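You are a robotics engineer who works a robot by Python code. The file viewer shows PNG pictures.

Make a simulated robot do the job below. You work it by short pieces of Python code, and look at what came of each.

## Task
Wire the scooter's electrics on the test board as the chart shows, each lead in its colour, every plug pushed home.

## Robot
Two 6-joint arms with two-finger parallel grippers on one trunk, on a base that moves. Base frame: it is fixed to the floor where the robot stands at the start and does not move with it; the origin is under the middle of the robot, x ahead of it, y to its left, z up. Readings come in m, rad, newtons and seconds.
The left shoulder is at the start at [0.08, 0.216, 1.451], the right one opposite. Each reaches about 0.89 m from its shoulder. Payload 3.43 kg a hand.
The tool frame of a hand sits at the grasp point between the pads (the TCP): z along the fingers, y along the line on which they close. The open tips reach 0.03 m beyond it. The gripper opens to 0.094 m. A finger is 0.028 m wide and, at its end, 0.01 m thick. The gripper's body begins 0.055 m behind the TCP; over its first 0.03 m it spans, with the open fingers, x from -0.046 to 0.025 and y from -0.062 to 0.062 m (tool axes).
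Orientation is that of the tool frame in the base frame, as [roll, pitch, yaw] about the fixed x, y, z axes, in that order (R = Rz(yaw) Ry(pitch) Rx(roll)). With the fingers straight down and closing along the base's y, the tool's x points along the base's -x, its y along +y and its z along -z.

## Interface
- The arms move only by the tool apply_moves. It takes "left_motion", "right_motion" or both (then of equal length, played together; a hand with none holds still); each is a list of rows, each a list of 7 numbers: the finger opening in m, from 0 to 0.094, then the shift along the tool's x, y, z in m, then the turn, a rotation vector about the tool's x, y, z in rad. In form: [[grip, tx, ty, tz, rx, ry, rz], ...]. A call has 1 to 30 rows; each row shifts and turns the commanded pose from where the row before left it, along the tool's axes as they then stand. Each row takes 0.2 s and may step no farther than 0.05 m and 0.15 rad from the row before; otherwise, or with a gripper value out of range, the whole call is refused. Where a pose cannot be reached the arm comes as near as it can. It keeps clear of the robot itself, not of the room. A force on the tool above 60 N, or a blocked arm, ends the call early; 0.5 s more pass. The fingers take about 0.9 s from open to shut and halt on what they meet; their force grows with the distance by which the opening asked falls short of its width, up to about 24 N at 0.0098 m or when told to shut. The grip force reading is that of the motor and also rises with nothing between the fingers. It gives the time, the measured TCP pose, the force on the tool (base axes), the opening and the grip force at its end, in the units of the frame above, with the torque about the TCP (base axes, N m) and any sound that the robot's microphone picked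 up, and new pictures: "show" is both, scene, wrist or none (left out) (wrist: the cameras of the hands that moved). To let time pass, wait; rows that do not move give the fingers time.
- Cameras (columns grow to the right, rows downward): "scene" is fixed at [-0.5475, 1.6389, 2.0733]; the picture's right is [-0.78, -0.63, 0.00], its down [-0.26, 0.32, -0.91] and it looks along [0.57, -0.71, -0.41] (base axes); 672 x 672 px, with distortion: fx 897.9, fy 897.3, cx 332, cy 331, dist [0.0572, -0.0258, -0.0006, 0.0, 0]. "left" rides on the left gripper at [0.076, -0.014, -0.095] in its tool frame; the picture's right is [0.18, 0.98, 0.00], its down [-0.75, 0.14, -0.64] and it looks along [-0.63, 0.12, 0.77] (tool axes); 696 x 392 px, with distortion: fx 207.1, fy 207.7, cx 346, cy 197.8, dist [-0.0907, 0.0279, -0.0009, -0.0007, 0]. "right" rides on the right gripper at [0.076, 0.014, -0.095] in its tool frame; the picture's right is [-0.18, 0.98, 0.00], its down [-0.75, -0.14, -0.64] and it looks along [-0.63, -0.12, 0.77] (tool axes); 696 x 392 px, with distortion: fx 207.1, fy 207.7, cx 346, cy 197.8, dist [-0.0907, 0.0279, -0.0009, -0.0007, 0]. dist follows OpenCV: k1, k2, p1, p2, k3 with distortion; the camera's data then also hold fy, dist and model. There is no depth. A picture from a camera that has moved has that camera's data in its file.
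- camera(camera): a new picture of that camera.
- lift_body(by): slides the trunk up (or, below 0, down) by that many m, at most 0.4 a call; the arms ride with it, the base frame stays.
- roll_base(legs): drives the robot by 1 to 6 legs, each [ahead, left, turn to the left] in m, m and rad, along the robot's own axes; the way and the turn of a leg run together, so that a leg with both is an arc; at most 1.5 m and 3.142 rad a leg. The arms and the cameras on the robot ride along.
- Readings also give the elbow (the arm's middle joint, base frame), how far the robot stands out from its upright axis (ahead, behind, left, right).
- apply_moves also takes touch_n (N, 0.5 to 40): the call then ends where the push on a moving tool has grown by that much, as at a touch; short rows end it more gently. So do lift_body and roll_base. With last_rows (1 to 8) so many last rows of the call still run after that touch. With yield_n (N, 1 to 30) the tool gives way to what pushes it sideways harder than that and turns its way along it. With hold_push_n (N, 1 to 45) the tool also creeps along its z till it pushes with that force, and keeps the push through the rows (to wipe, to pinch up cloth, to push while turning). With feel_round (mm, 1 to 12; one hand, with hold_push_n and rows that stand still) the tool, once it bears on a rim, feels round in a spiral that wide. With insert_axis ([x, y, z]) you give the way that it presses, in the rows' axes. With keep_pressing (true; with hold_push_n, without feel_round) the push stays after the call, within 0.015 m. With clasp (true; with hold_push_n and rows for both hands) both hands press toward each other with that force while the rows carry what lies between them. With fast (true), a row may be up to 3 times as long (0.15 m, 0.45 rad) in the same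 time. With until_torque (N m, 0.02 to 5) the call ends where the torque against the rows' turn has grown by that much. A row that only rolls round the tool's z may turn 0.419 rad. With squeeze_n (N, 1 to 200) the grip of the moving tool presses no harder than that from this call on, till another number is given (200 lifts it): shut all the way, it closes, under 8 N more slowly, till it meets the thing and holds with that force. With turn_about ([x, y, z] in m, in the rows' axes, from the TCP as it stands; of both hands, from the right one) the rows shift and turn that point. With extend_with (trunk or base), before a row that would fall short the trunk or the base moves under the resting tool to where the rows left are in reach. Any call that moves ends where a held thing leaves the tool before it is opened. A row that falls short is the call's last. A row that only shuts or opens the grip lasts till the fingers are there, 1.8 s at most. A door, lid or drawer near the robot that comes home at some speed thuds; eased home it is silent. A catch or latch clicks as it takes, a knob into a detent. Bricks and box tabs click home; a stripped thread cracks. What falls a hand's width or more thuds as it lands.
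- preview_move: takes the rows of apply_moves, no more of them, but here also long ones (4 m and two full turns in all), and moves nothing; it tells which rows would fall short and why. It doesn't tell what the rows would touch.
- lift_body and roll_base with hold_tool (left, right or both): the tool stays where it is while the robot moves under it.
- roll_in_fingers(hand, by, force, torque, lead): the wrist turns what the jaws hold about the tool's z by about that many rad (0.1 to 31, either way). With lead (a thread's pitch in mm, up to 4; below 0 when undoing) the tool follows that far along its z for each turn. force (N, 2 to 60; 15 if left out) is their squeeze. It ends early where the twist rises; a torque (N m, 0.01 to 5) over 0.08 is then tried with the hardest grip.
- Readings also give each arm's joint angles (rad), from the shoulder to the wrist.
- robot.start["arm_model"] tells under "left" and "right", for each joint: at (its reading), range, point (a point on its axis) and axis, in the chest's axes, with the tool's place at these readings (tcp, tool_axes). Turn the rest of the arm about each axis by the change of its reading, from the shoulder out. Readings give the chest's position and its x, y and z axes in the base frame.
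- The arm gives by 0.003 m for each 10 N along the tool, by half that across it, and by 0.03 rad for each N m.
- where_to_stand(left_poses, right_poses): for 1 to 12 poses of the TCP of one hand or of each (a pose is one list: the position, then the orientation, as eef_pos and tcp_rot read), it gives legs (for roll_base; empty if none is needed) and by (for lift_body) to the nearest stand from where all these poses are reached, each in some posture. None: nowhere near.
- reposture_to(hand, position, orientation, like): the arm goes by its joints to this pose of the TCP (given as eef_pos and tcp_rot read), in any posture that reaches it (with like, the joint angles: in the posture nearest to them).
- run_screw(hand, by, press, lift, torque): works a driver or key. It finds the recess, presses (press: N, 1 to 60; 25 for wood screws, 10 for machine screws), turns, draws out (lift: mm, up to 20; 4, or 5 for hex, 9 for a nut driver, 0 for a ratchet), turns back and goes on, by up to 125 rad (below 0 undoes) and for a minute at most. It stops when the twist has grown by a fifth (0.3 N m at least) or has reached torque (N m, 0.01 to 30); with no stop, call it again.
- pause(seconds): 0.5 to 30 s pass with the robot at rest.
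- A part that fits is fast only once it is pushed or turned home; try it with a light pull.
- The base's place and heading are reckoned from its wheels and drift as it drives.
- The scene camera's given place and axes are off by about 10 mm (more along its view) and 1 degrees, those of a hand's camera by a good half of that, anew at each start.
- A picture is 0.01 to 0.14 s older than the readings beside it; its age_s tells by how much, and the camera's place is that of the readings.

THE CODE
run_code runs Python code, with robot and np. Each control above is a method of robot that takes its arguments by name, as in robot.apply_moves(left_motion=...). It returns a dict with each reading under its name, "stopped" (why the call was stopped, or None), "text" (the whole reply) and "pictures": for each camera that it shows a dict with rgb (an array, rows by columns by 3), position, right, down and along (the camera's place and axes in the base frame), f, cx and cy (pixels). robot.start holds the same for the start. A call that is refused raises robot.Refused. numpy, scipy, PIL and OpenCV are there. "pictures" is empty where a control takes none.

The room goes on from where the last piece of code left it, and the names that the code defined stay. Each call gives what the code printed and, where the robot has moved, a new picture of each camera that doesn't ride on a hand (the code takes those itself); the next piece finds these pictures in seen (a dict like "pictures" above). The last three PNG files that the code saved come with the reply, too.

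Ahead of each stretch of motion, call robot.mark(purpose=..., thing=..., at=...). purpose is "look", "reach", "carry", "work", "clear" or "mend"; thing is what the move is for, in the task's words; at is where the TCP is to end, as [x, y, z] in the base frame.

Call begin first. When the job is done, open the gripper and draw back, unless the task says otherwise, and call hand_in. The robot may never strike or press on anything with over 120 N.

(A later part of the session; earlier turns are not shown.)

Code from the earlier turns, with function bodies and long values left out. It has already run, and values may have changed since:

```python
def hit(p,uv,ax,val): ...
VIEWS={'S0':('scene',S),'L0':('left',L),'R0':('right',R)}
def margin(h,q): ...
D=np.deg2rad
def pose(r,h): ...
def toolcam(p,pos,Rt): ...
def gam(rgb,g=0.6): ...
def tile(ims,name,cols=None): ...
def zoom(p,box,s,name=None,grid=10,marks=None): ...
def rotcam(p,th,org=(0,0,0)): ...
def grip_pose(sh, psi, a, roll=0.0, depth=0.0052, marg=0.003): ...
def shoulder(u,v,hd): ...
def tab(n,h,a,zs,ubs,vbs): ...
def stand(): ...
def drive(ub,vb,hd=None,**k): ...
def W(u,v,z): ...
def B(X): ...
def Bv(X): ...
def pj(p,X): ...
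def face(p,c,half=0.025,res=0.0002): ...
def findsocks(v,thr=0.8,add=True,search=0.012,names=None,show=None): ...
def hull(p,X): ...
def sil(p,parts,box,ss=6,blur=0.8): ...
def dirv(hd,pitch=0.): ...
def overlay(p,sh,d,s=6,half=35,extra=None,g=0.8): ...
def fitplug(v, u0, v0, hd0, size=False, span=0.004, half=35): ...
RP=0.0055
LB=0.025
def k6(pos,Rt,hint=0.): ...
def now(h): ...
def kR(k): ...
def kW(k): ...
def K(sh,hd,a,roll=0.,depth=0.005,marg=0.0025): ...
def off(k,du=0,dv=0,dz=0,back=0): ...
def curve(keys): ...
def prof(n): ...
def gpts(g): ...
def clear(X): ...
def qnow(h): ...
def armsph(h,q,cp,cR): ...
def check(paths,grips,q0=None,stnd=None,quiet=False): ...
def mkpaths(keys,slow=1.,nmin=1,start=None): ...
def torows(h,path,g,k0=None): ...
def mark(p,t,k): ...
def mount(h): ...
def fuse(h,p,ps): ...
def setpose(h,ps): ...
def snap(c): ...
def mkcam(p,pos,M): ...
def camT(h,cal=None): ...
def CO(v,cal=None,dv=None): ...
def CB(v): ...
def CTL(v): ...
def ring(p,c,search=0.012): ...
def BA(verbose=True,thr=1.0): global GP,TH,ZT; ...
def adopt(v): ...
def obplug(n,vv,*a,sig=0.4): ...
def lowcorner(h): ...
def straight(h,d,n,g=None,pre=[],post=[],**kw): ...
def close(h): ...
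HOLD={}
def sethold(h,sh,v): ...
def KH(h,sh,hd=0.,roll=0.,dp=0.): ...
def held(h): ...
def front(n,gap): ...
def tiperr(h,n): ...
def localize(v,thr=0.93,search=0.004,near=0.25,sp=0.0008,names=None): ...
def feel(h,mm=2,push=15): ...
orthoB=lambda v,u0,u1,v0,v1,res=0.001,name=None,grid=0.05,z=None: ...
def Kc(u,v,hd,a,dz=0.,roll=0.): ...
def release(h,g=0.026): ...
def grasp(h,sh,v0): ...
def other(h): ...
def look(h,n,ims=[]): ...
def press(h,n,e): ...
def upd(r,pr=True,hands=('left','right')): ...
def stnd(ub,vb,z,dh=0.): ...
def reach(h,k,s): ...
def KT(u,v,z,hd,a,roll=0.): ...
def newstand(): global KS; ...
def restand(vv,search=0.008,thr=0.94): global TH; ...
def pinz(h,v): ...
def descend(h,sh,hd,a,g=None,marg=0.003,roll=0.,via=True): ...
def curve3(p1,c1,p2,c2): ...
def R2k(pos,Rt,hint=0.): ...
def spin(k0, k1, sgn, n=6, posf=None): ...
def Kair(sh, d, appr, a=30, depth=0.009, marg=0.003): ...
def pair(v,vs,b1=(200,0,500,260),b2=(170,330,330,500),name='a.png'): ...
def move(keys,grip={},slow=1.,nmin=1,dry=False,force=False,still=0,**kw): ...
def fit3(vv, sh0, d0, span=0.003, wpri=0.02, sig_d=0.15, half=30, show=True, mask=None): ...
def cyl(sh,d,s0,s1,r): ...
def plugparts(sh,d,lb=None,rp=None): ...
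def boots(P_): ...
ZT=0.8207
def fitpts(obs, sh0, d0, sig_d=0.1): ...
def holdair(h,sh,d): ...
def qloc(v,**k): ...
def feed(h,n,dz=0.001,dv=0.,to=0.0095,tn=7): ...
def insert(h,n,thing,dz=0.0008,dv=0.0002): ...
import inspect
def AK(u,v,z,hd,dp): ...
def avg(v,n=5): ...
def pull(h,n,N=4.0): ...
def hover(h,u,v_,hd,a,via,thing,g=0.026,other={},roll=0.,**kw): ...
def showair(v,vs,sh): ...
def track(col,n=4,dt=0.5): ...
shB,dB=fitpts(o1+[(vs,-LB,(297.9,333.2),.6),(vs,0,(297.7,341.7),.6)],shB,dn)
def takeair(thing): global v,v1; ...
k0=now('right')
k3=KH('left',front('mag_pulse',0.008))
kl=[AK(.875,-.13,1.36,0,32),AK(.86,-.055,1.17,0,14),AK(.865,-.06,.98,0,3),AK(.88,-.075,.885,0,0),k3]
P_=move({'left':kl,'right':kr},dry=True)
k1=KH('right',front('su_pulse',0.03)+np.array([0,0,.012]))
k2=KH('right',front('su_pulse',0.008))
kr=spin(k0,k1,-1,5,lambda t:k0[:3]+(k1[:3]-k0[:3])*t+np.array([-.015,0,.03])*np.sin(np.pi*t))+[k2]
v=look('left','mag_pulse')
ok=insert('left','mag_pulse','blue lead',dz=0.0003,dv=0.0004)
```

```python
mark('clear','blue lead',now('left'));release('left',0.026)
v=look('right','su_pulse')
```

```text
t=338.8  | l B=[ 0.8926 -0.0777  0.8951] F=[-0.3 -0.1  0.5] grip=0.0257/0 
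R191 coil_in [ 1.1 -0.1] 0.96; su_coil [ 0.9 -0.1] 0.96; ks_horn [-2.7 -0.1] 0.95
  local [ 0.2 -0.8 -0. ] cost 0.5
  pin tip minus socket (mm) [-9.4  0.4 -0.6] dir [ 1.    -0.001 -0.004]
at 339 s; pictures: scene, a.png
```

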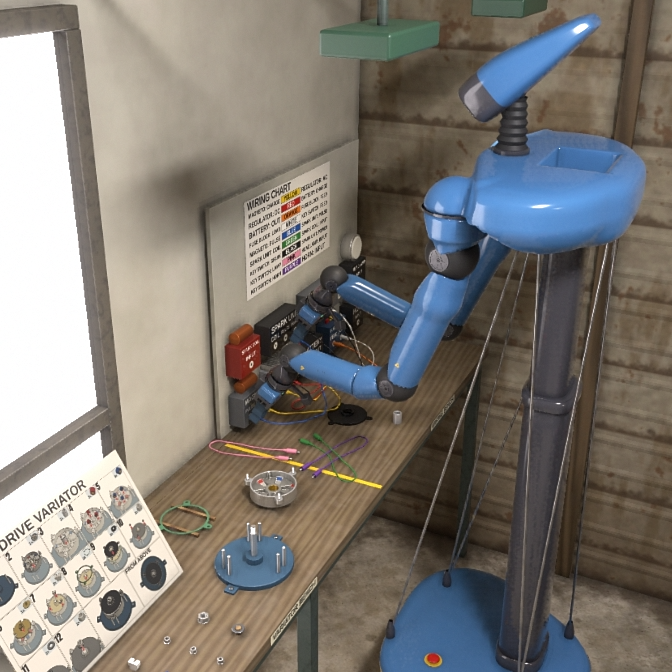

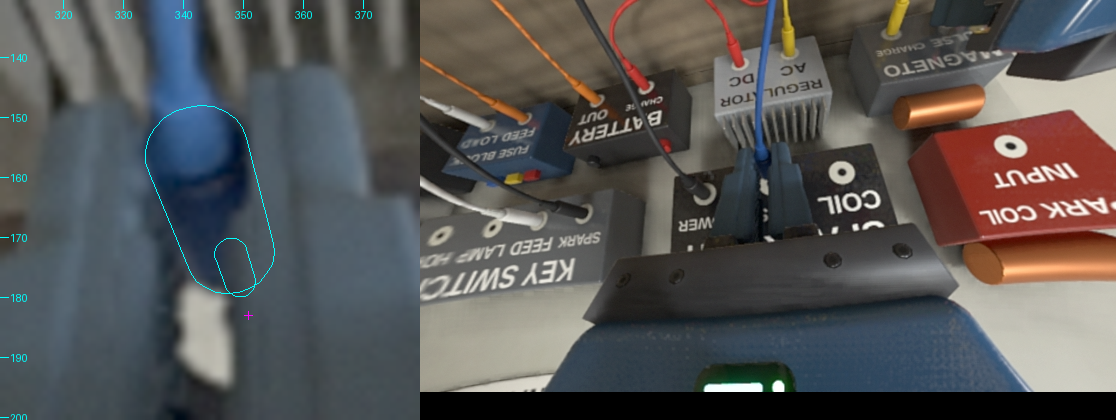

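```python
ok=insert('right','su_pulse','blue lead');print(ok)
vs=snap('scene');zoom(VIEWS[vs][1],(250,400,400,500),9,'b.png',grid=10)
```

```text
pin tip minus socket (mm) [-9.4  0.4 -0.6] dir [ 1.    -0.001 -0.004]
t=341.4 stopped in row 10 (right hand): the force on the tool changed by as much as was asked; the | r B=[ 0.8908 -0.2808  1.0444] F=[-0.4  0.5 -0.7] grip=0.0107/24 
  pin tip minus socket (mm) [ 3.5  0.2 -0.1] dir [ 1.    0.   -0.01]
t=343.1  | r B=[ 0.8968 -0.2801  1.044 ] F=[-12.5  -0.3  -1.4] grip=0.0107/24 ['heard: snap']
  pin tip minus socket (mm) [ 8.8  0.1 -0. ] dir [ 1.    -0.    -0.017]
  travel past the catch 5.3 mm
t=344.4  | r B=[ 0.8964 -0.2801  1.0435] F=[ 2.6 -1.1 -1.2] grip=0.0107/24 
  pin tip minus socket (mm) [ 9.1  0.2 -0. ] dir [ 1.    -0.    -0.002]
  mean pull [ 1.5 -0.6 -1.4]
  NOT SURE
R195 coil_in [ 0.1 -0.1] 0.96; su_coil [0.1 0.1] 0.97
  local [-0.  -0.1 -0. ] cost 0.1
  pin tip minus socket (mm) [ 9.   0.1 -0.1] dir [ 1.    -0.001 -0.002]
False
at 344 s; pictures: scene, a.png, b.png
```

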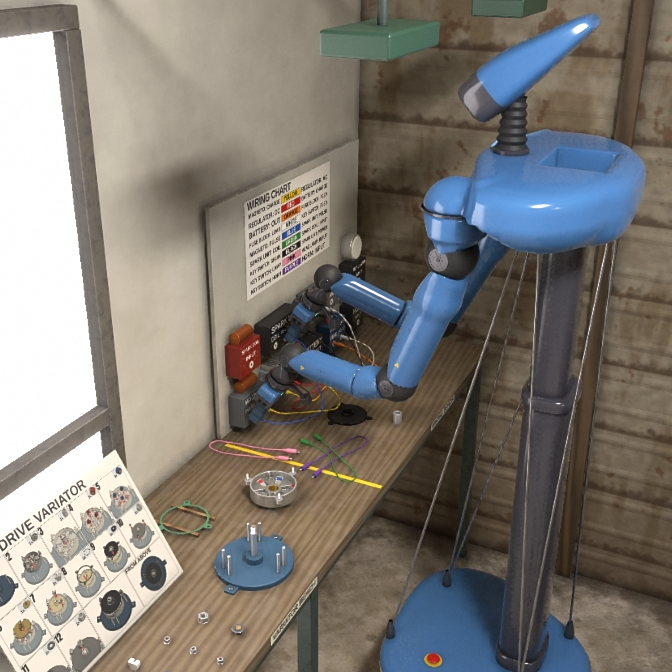

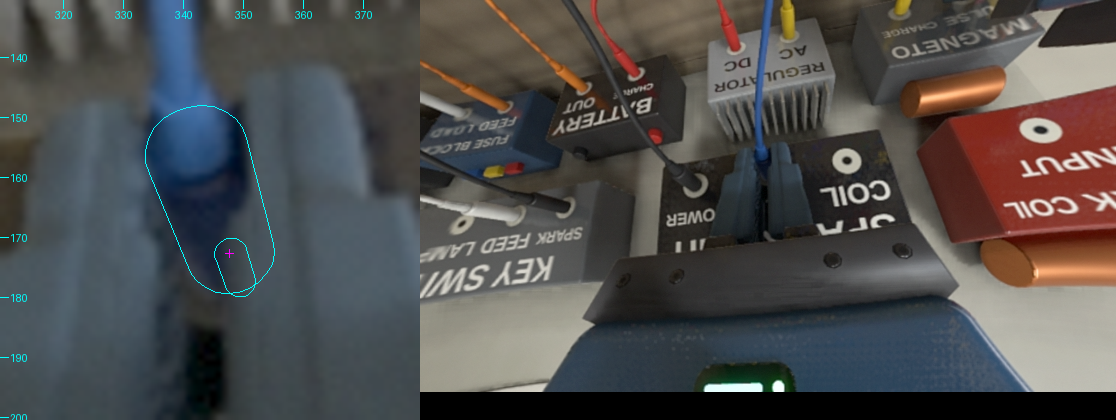

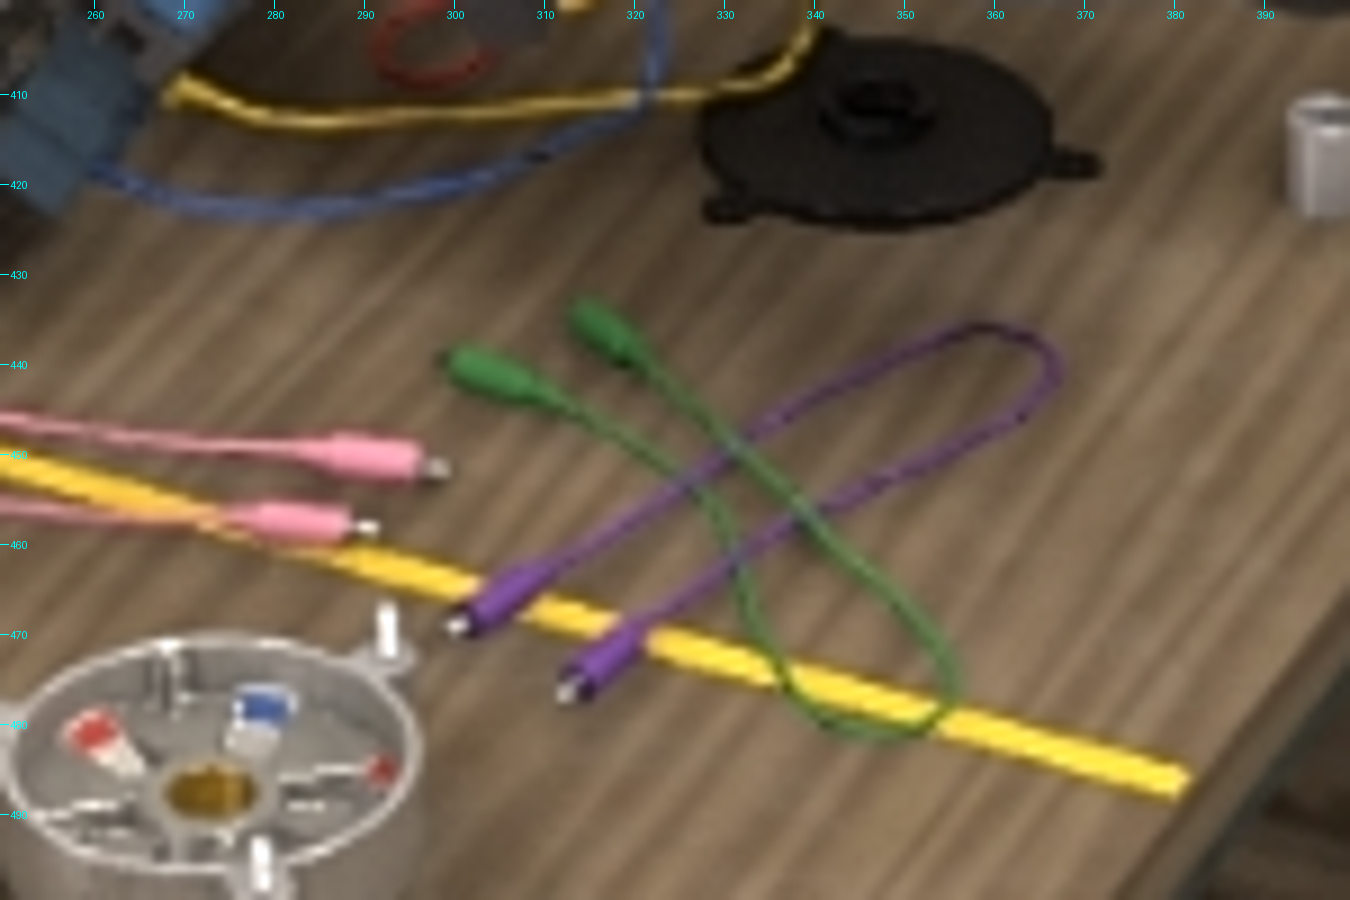

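```python
mark('work','blue lead',now('right'));ok=pull('right','su_pulse',5.0);print(ok)
c=CB(vs)
for nm,a_,b_ in(('G1',(307.5,442),(299.8,439.8)),('G2',(319,438.7),(313.7,433.8)),('Pin',(308.3,464.7),(302.3,468.3)),('Pout',(319.6,471.3),(314.3,475.5))):
    p0,p1=hit(c,a_,2,ZT+RP),hit(c,b_,2,ZT+RP);print(nm,((p0+p1)/2).round(4),np.degrees(np.arctan2(*(p1-p0)[1::-1])).round(1),np.linalg.norm(p1-p0).round(4))
import re
exec(inspect.getsource(insert).replace('pull(h,n,4.0)','pull(h,n,5.2)').replace('def insert(','def insert2('))
```

```text
t=345.3  | r B=[ 0.8963 -0.2802  1.0435] F=[ 3.   0.3 -2.2] grip=0.0107/24 
  pin tip minus socket (mm) [ 8.9  0.1 -0.1] dir [ 1.    -0.001 -0.001]
  mean pull [ 4.1 -0.9 -1.5]
  HOLDS
True
G1 [ 0.767  -0.0871  0.8262] -2.2 0.0235
G2 [ 0.7475 -0.1234  0.8262] -34.3 0.0291
Pin [0.7064 0.0212 0.8262] 74.3 0.0223
Pout [0.666  0.0363 0.8262] 81.4 0.023
at 345 s; pictures: scene
```

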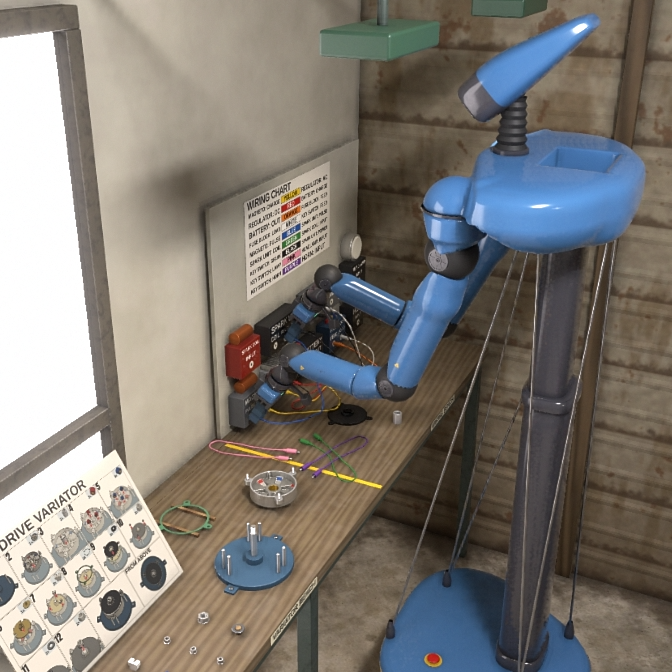

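```python
kb=off(now('right'),back=0.03,du=-0.004);kw=KT(0.81,-0.34,1.105,10,33)
mark('clear','blue lead',kw);release('right',0.026)
kbl=off(now('left'),back=0.03,du=-0.004)
s1,h1,v=hover('left',0.7475,-0.1234,-32,30,[kbl,KT(0.79,-0.095,0.935,-18,30)],'green lead',other={'right':[kb,kw]},slow=1.2)
```

```text
t=346.7  | r B=[ 0.895  -0.2792  1.0444] F=[ 0.3  0.3 -0.2] grip=0.0256/0 
left rows 9 ikerr 0.0000 margin 0.73 dq 0.12 q [-0.26 -0.18  1.81  0.17 -1.13 -0.34] {('fing', 'lowbox'): (0.011, 0)}
right rows 9 ikerr 0.0000 margin 0.29 dq 0.07 q [-0.16  0.12  2.17  0.01 -1.71 -0.01] {('fing', 'upbox'): (0.0066, 0)}
 arms apart 0.108
t=349.0  | l B=[ 0.7279 -0.1121  0.8923] F=[-0.6 -0.6 -0.3] grip=0.0257/0 | r B=[ 0.8087 -0.3405  1.1047] F=[ 0.5 -0.3 -0.1] grip=0.0256/0 
  err mm [-0.4 -0.8 -0. ] deg [ 0.22 -0.09 -0.28]
  err mm [-1.3 -0.5 -0.3] deg [-0.13 -0.17  0.08]
L198 centre [ 0.7468 -0.122 ] hd -32.2 sh [ 0.7573 -0.1287  0.8262] cost 0.024 []
at 349 s; pictures: scene, a.png
```

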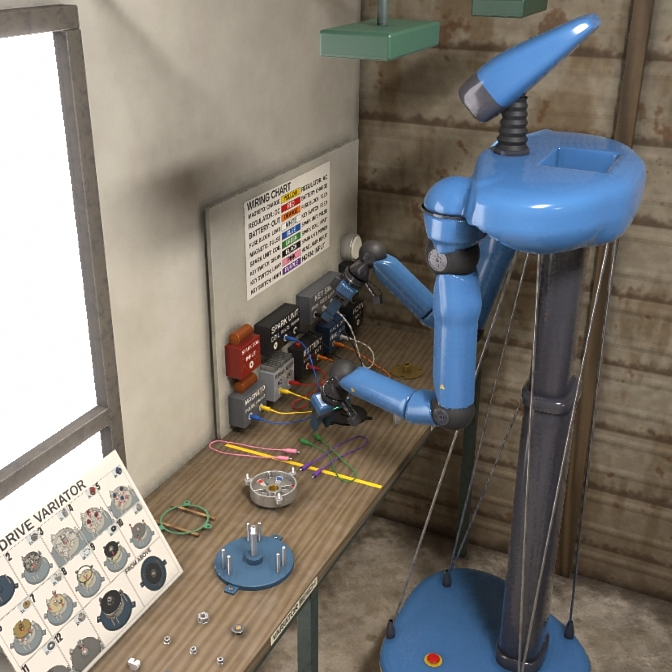

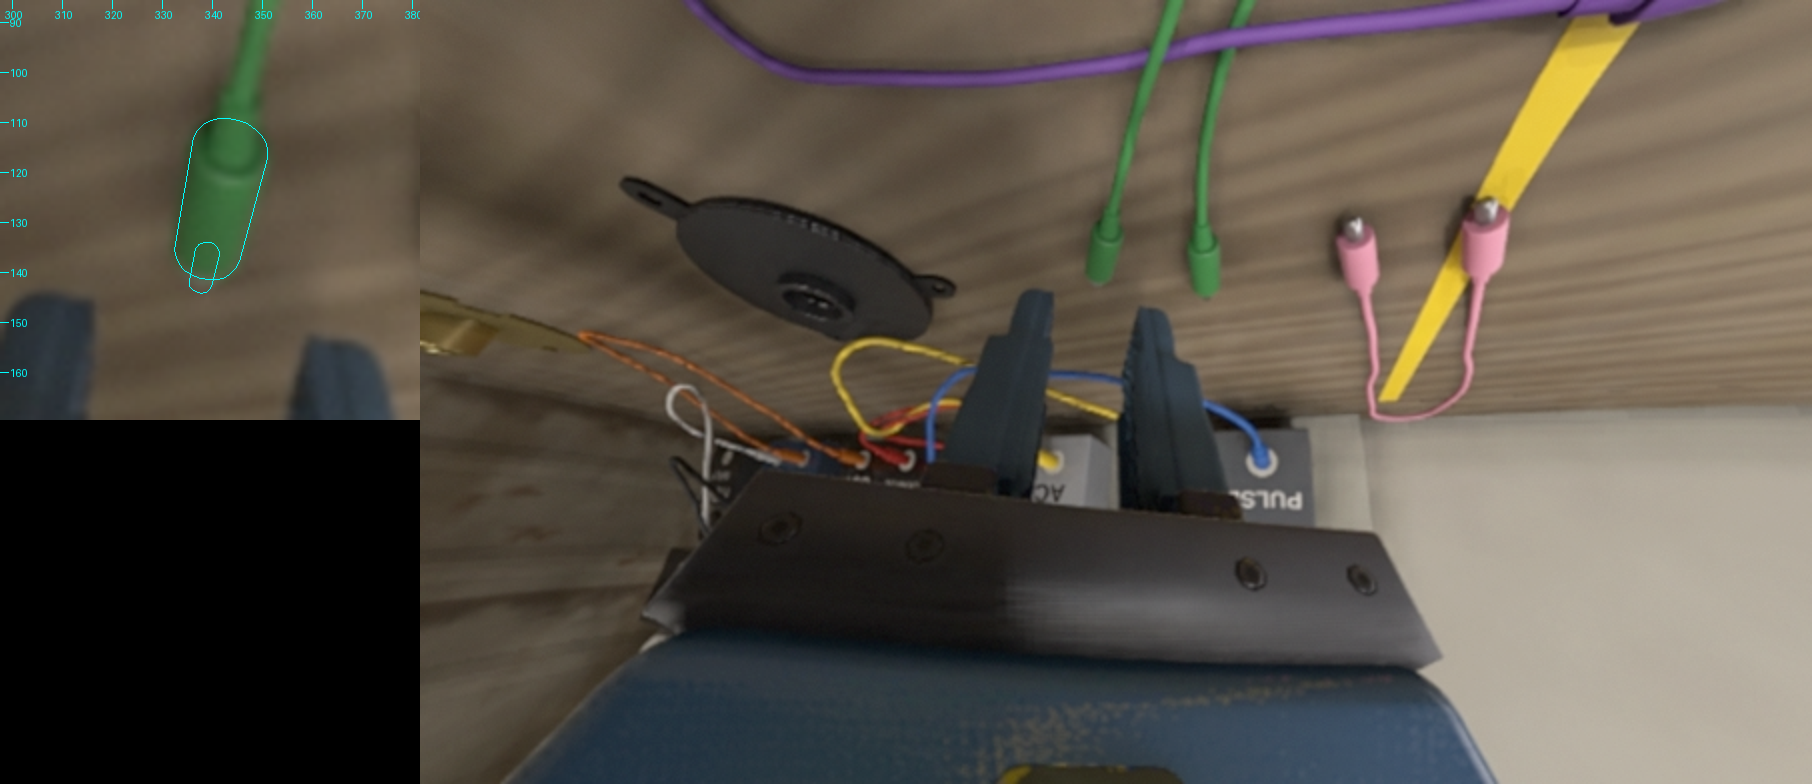

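```python
vs=snap('scene');A2=avg(vs,10)
zoom(gam(A2,.8),(295,428,375,488),16,'a.png',grid=10)
zoom(gam(avg(v),.8),(320,0,460,60),10,'b.png',grid=20)
```

```text
at 349 s; pictures: a.png, b.png
```

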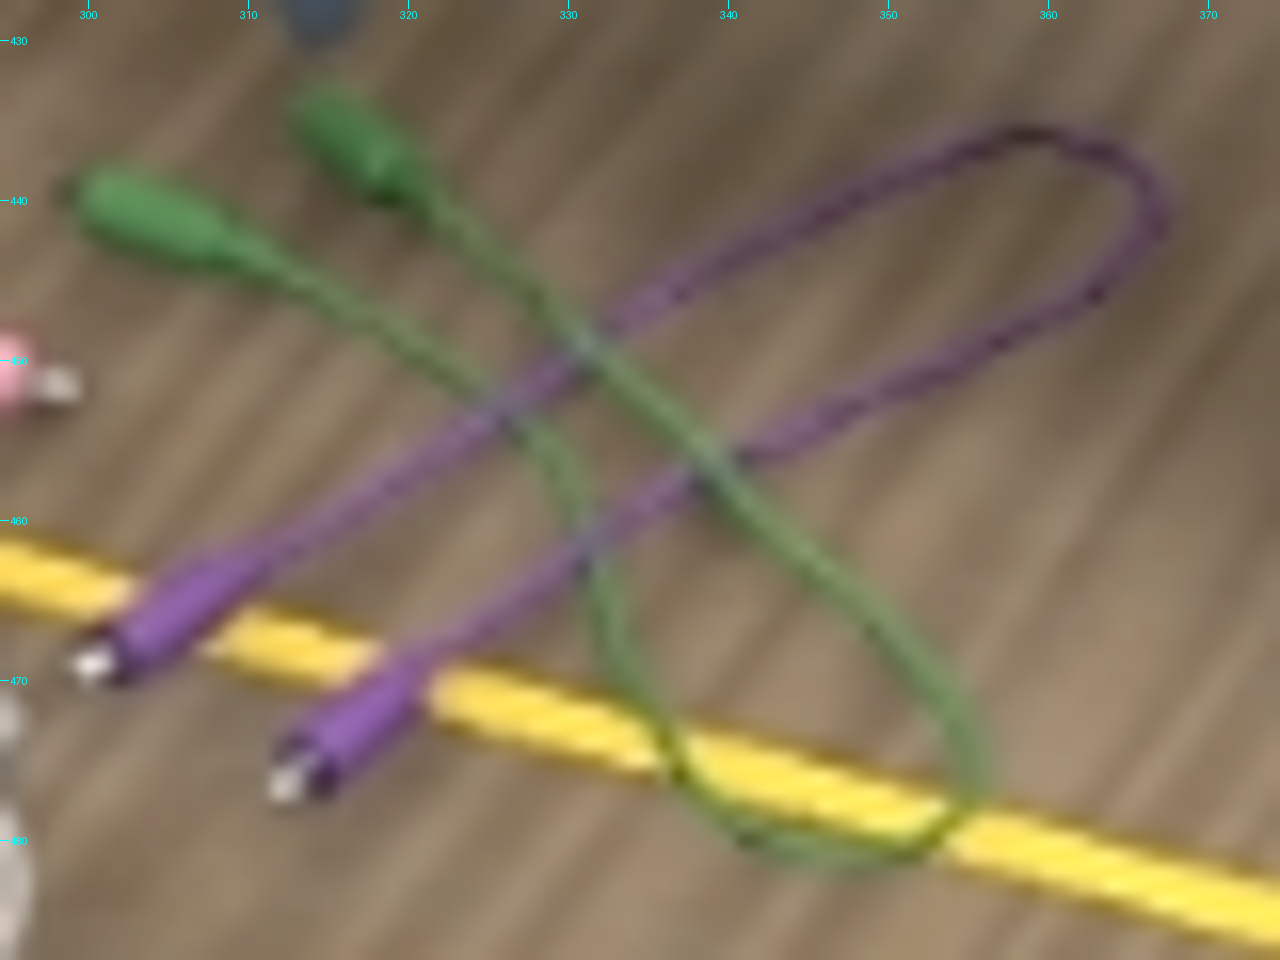

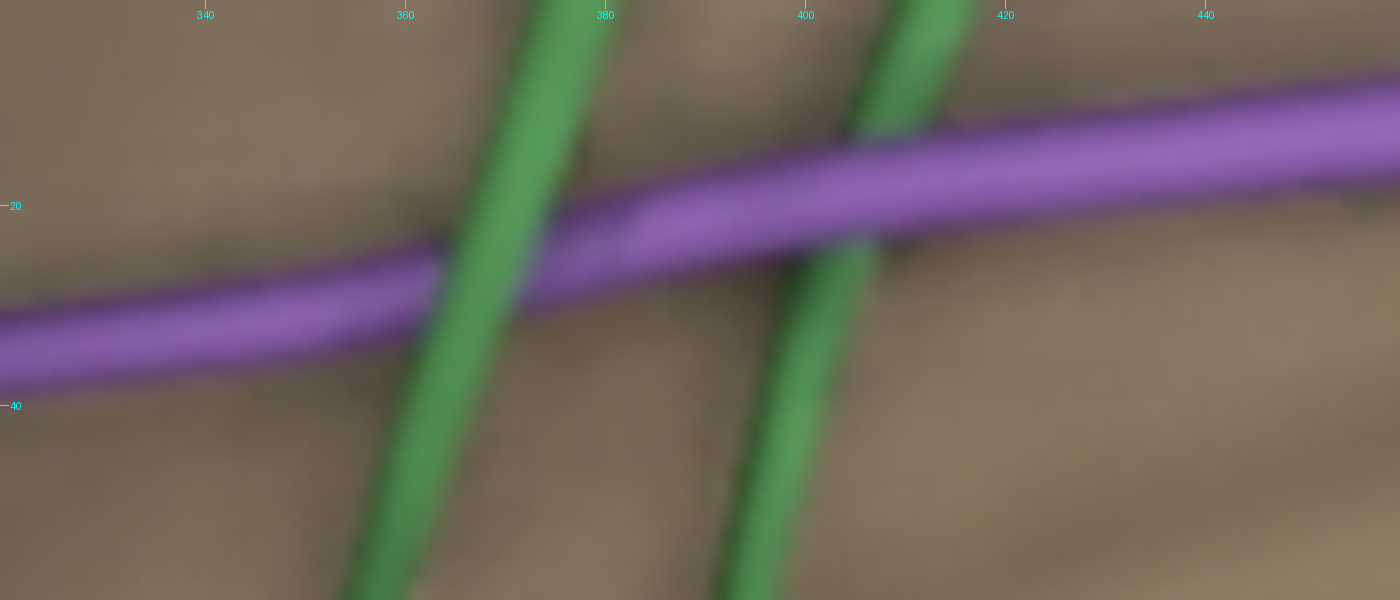

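```python
mark('reach','green lead',K(s1,-32,30))
v0=descend('left',s1,-32,30)
```

```text
left rows 3 ikerr 0.0000 margin 0.80 dq 0.06 q [-0.26 -0.16  1.67  0.18 -1.02 -0.36] {('fing', 'table'): (0.002, 2)}
 arms apart 0.227
t=350.0  | l B=[ 0.7321 -0.1133  0.8544] F=[-0.1  0.7 -0.3] grip=0.0257/0 
  err mm [-0.  -0.4 -1. ] deg [-0.32  0.02  0.28]
t=351.6 stopped in row 5 (left hand): the force on the tool changed by as much as was asked; the c | l B=[ 0.7322 -0.1121  0.8529] F=[0.8 0.8 0.2] grip=0.0257/0 
 low corner [ 0.7353 -0.1138  0.8196]
L200 centre [ 0.7453 -0.1206] hd -32.6 sh [ 0.7558 -0.1273  0.8262] cost 0.093 []
  refit minus plan (mm) [-1.5  1.4  0. ]
at 352 s; pictures: scene, a.png
```

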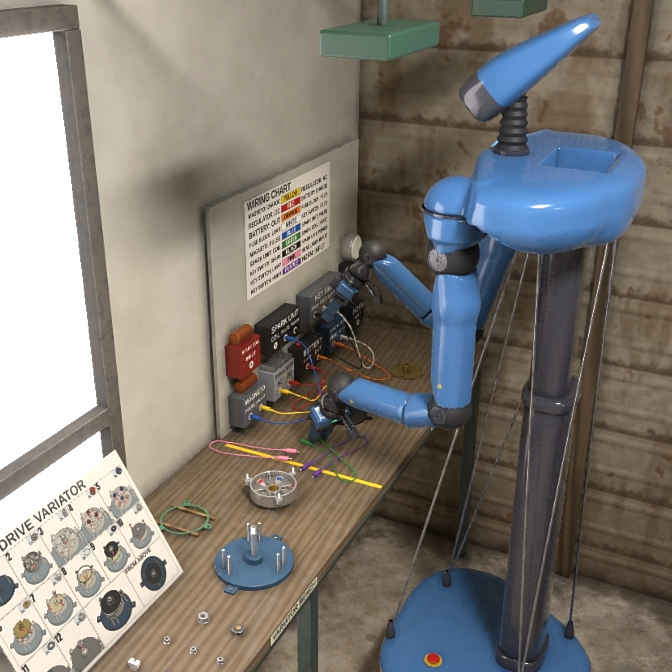

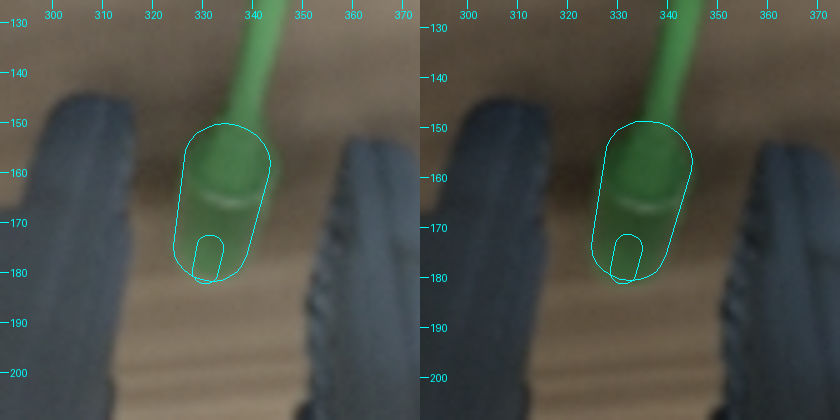

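```python
im=grasp('left',s1+np.array([0.0002,0.0007,0]),v0)
v=snap('left');c=pj(CB(v),held('left')[0]-held('left')[1]*.01)
tile([overlay(CB(v),*held('left'),g=.7,half=30,s=12),zoom(gam(avg(v),.6),(c[0]-30,c[1]-30,c[0]+30,c[1]+30),12,grid=10)],'a.png');print(pj(CB(v),held('left')[0]-held('left')[1]*LB))
for e in((.55,.38,1.06,45,15),(.58,.38,1.06,35,15)):
    kl=[AK(.755,-.12,.865,-32,0),AK(.74,-.04,.935,-20,2),AK(.725,.10,.985,0,5),AK(.675,.26,1.02,22,10),AK(*e)]
    P_=move({'left':kl},dry=True)
```

```text
t=352.4  | l B=[ 0.7322 -0.1123  0.853 ] F=[-0.5  0.1  0.7] grip=0.0108/24 
shoulder in tool [-0.0121 -0.0001  0.0385] tilt [30.0406  0.2119]
 front corner behind shoulder by 0.0030
[336.5292 157.801 ]
left rows 17 ikerr 0.0000 margin 0.22 dq 0.13 q [ 1.31 -0.23  2.35  0.37 -1.42 -0.45] {}
 arms apart 0.224
PREVIEW left hand would fall short: row 10, 11, 12, 13, 14, 15, 16, 17 (row 10: the arm would meet the robot's body; short by 0.025 m and 0.052 rad; another posture of the arm reaches the last pose; with extend_with the robot looks for a place from which the rows are in reach)
left rows 17 ikerr 0.0000 margin 0.27 dq 0.12 q [ 1.3  -0.16  2.28  0.47 -1.48 -0.57] {}
 arms apart 0.225
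PREVIEW left hand would fall short: row 10, 11, 12, 13, 14, 15, 16, 17 (row 10: the arm would meet the robot's body; short by 0.016 m and 0.035 rad; another posture of the arm reaches the last pose; with extend_with the robot looks for a place from which the rows are in reach)
at 352 s; pictures: scene, a.png
```

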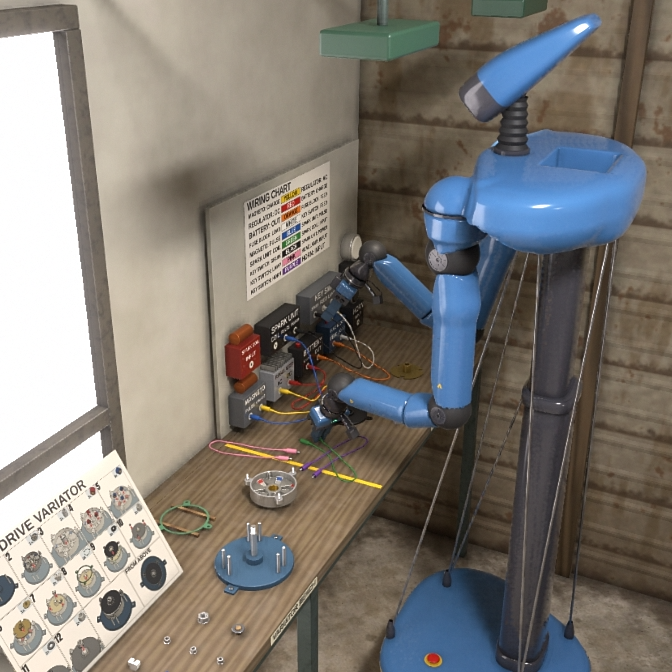

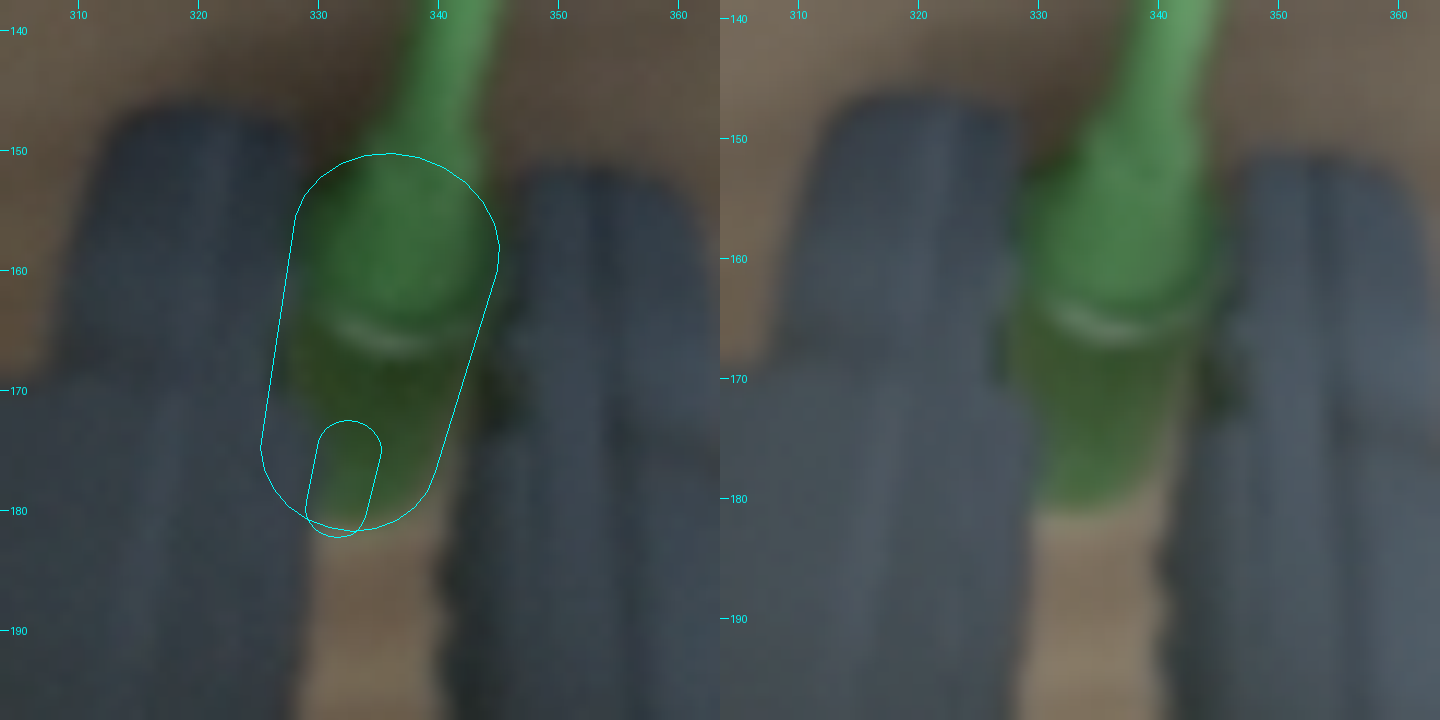

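```python
s_,a_=HOLD['left'];dt=np.array([-np.cos(a_),0,np.sin(a_)]);HOLD['left']=(s_-0.0007*dt,a_+D(2.2))
for ks in([(.725,.10,.985,-15,0),(.68,.27,1.02,5,3),(.605,.41,1.06,22,8)],[(.735,.10,.985,-15,0),(.69,.27,1.02,5,3),(.625,.40,1.06,20,8)],[(.735,.10,.985,-15,0),(.705,.26,1.03,5,6),(.65,.395,1.07,18,12)]):
    kl=[AK(.755,-.12,.865,-32,-2),AK(.745,-.04,.935,-27,-1)]+[AK(*e) for e in ks]
    P_=move({'left':kl},dry=True)
```

```text
left rows 18 ikerr 0.0000 margin 0.33 dq 0.12 q [ 1.3   0.06  2.1   0.54 -1.67 -0.72] {}
 arms apart 0.225
left rows 17 ikerr 0.0000 margin 0.34 dq 0.12 q [ 1.24  0.07  2.1   0.53 -1.66 -0.71] {}
 arms apart 0.224
left rows 17 ikerr 0.0000 margin 0.36 dq 0.12 q [ 1.21  0.06  2.09  0.58 -1.6  -0.71] {}
 arms apart 0.225
at 352 s; pictures: scene
```

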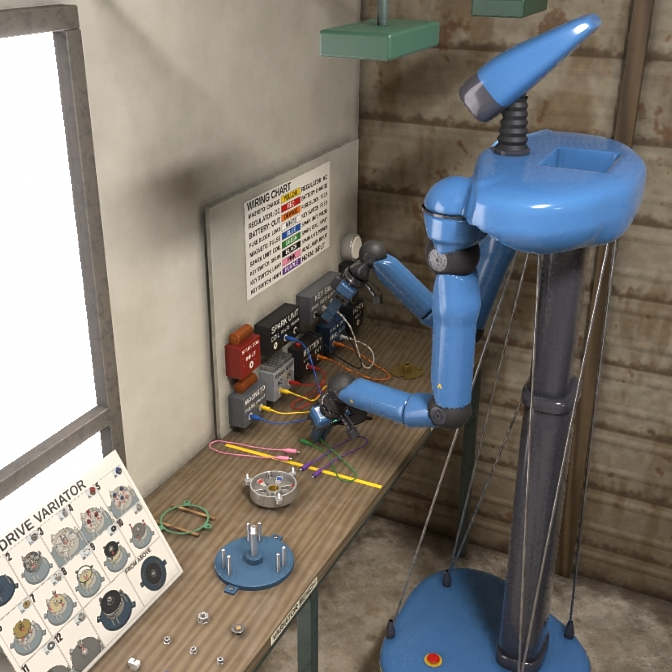

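```python
kl=[AK(.755,-.12,.865,-32,-2),AK(.745,-.04,.935,-27,-1)]+[AK(*e) for e in[(.725,.10,.985,-15,0),(.68,.27,1.02,5,3),(.612,.40,1.06,21,8)]]
mark('carry','green lead',kl[-1])
r=move({'left':kl},slow=1.4)
vs=snap('scene');zoom(VIEWS[vs][1],(200,380,420,560),6,'a.png',grid=20)
```

```text
left rows 23 ikerr 0.0000 margin 0.34 dq 0.09 q [ 1.28  0.05  2.12  0.54 -1.67 -0.72] {('fing', 'table'): (0.0116, 0)}
 arms apart 0.225
t=357.4  | l B=[0.5798 0.387  1.0821] F=[ 0.2  0.5 -0.1] grip=0.0108/24 
  err mm [-1.  -1.   0.4] deg [-0.04 -0.08  0.03]
at 358 s; pictures: scene, a.png
```

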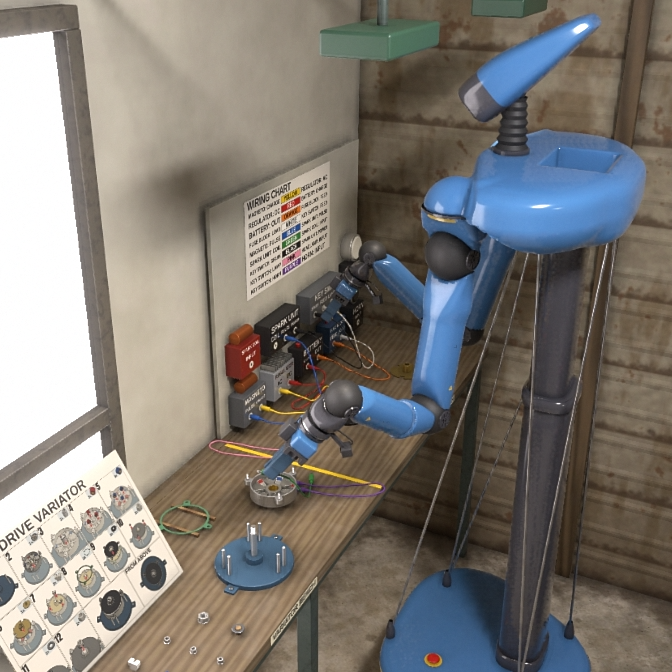

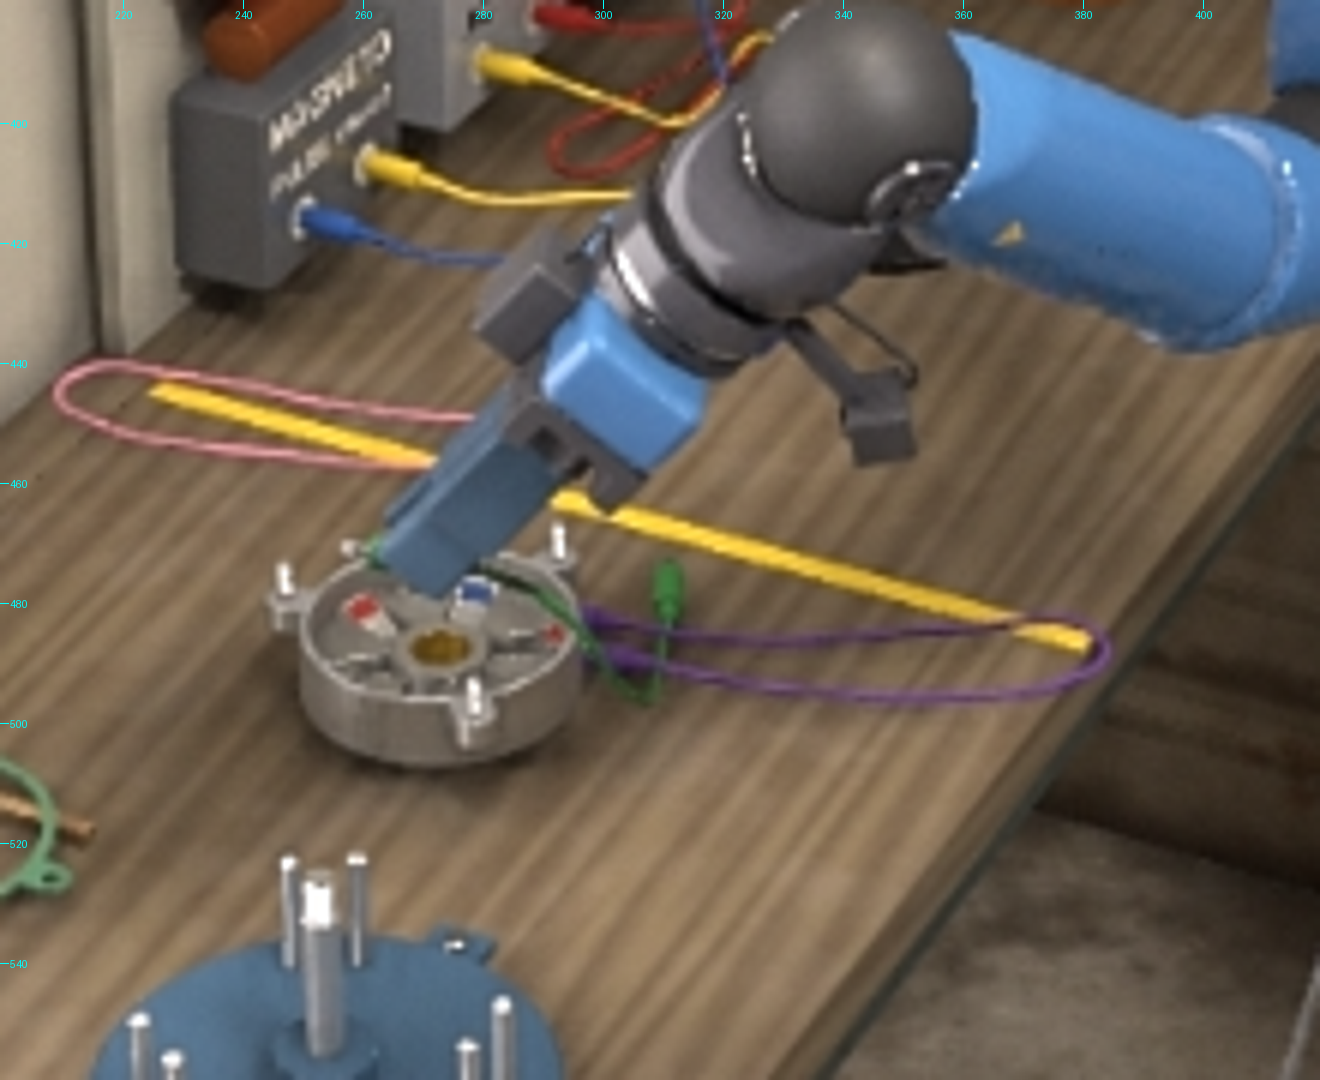

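```python
vs=snap('scene');A2=avg(vs,10)
zoom(gam(A2,.8),(280,462,340,507),22,'a.png',grid=5)
S0=VIEWS['S145'][1]['rgb'];tile([zoom(S0,(235,455,315,515),8,grid=10),zoom(A2,(235,455,315,515),8,grid=10)],'b.png')
```

```text
at 358 s; pictures: a.png, b.png
```

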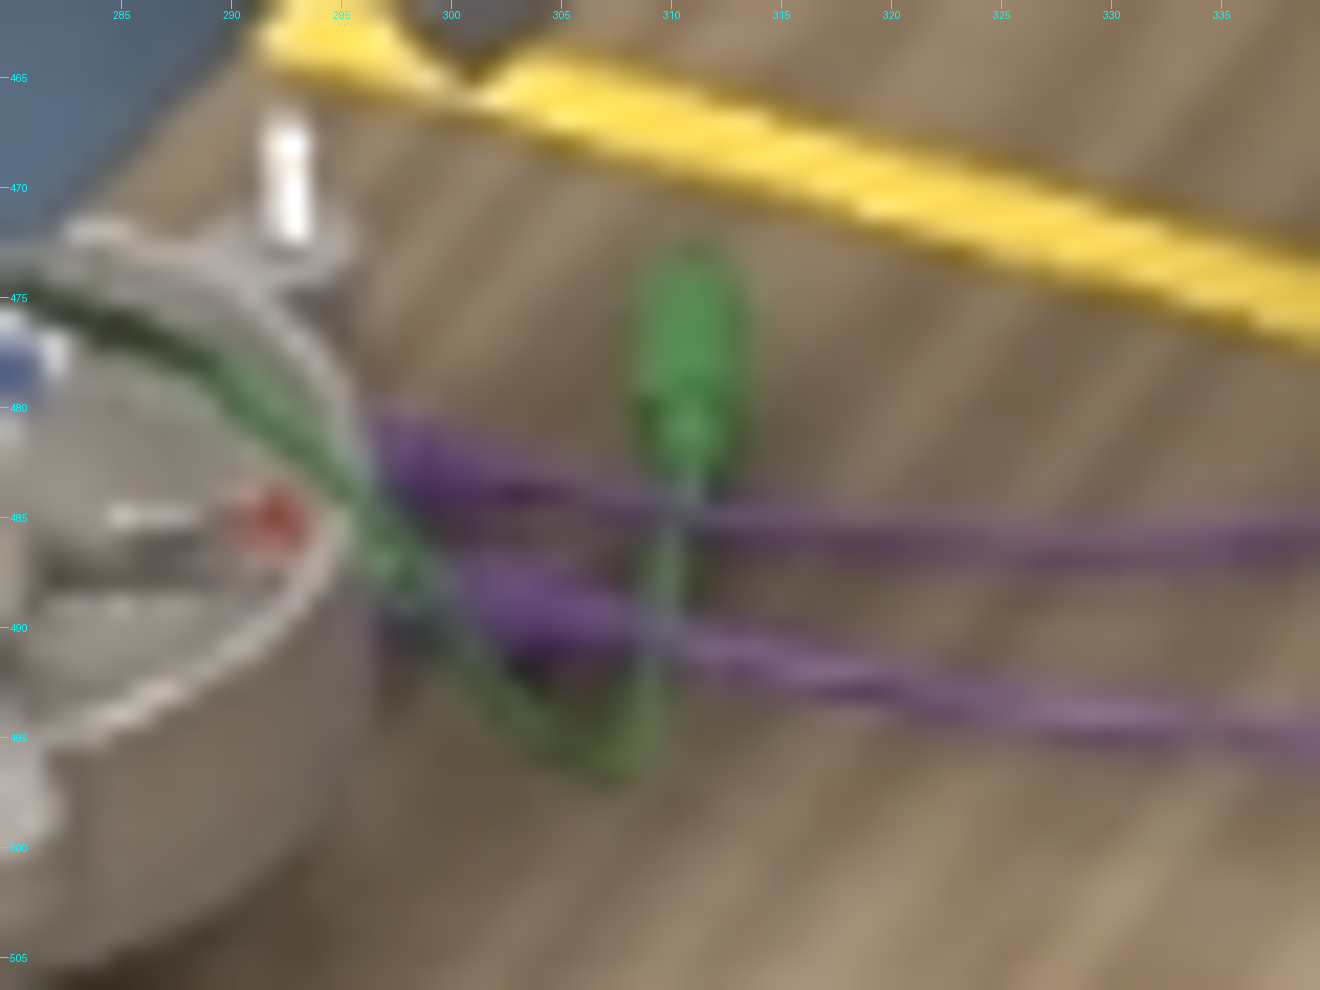

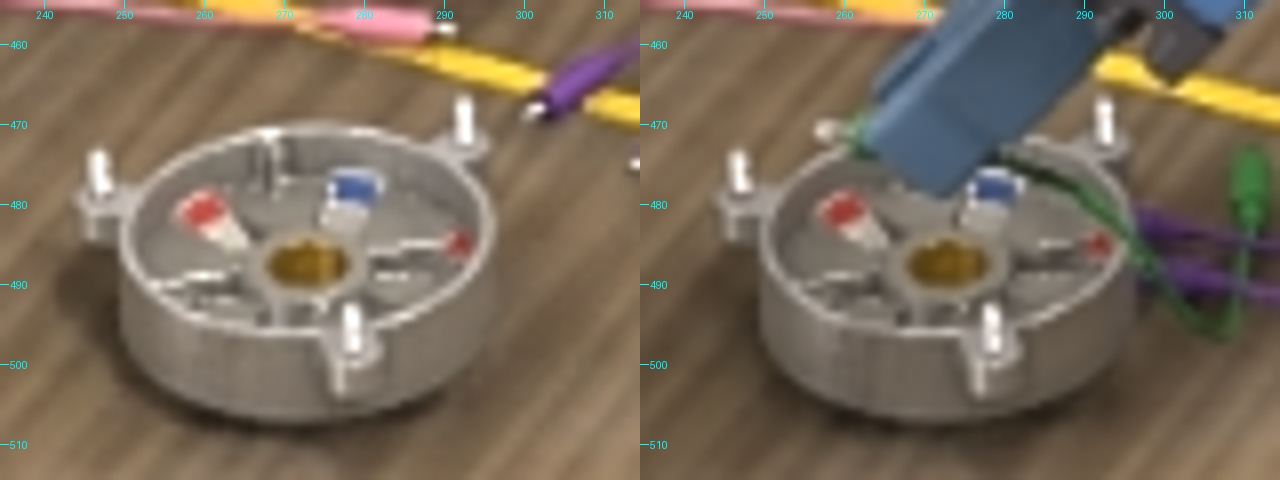

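```python
print(hit(CB(vs),(311,477),2,ZT+RP))
for ks in([(.665,.365,1.13,12,22),(.745,.275,1.21,-3,36),(.81,.16,1.29,-14,46),(.85,.10,1.39,-18,50)],[(.665,.365,1.13,12,22),(.745,.275,1.21,-8,32),(.80,.17,1.29,-22,44),(.835,.11,1.39,-28,50)]):
    kl=[AK(*e) for e in ks];P_=move({'left':kl},dry=True)
```

```text
[0.6721 0.0572 0.8262]
left rows 14 ikerr 0.0000 margin 0.13 dq 0.10 q [ 0.55  0.36  2.44  0.86 -1.48 -0.26] {}
 arms apart 0.311
left rows 14 ikerr 0.0000 margin 0.23 dq 0.09 q [ 0.67  0.41  2.34  1.14 -1.54 -0.36] {}
 arms apart 0.311
at 358 s; pictures: scene
```

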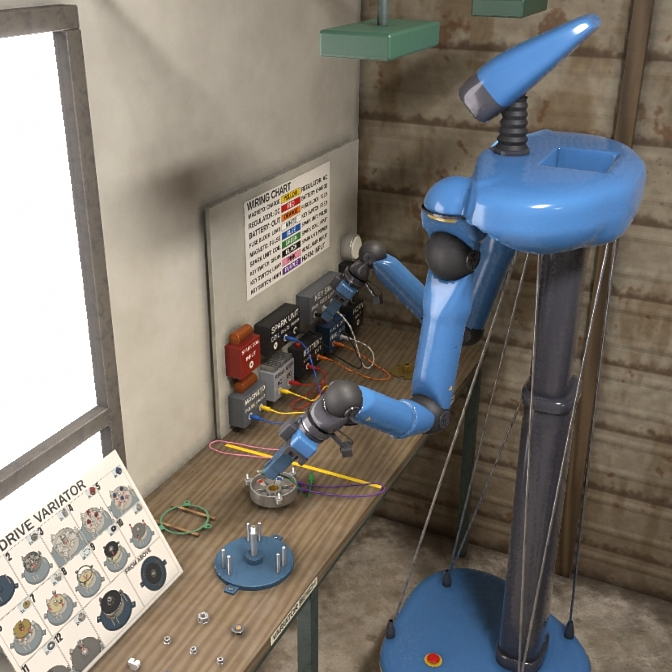

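```python
for ks in([(.665,.36,1.12,12,20),(.75,.24,1.19,-8,30),(.805,.10,1.25,-22,40),(.83,.04,1.31,-28,46),(.85,.01,1.40,-28,50)],[(.665,.36,1.12,12,20),(.75,.24,1.19,-12,28),(.795,.09,1.25,-32,36),(.815,.03,1.31,-40,44),(.84,.0,1.40,-36,50)]):
    kl=[AK(*e) for e in ks];P_=move({'left':kl},dry=True)
```

```text
left rows 16 ikerr 0.0000 margin 0.10 dq 0.10 q [ 0.37  0.38  2.47  0.85 -1.51 -0.22] {}
 arms apart 0.311
left rows 16 ikerr 0.0000 margin 0.15 dq 0.09 q [ 0.42  0.4   2.42  1.03 -1.54 -0.28] {}
 arms apart 0.311
at 358 s; pictures: scene
```

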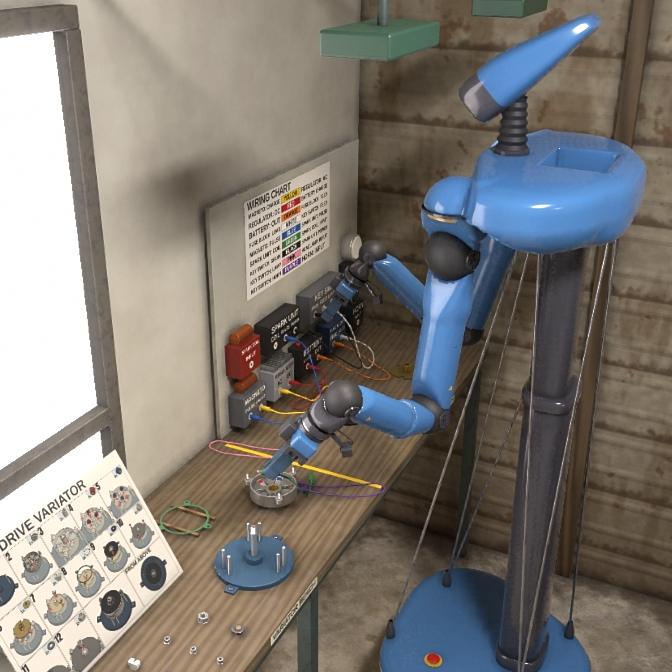

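```python
mark('carry','green lead',kl[-1])
r=move({'left':kl},slow=1.3)
vs=snap('scene');zoom(VIEWS[vs][1],(200,360,420,540),6,'a.png',grid=20)
```

```text
left rows 20 ikerr 0.0000 margin 0.15 dq 0.08 q [ 0.42  0.4   2.42  1.03 -1.54 -0.28] {}
 arms apart 0.311
t=362.3  | l B=[0.8091 0.0239 1.3942] F=[ 0.6 -0.4  0.5] grip=0.0108/24 
  err mm [0.9 0.8 0.4] deg [-0.    0.44  0.15]
at 362 s; pictures: scene, a.png
```

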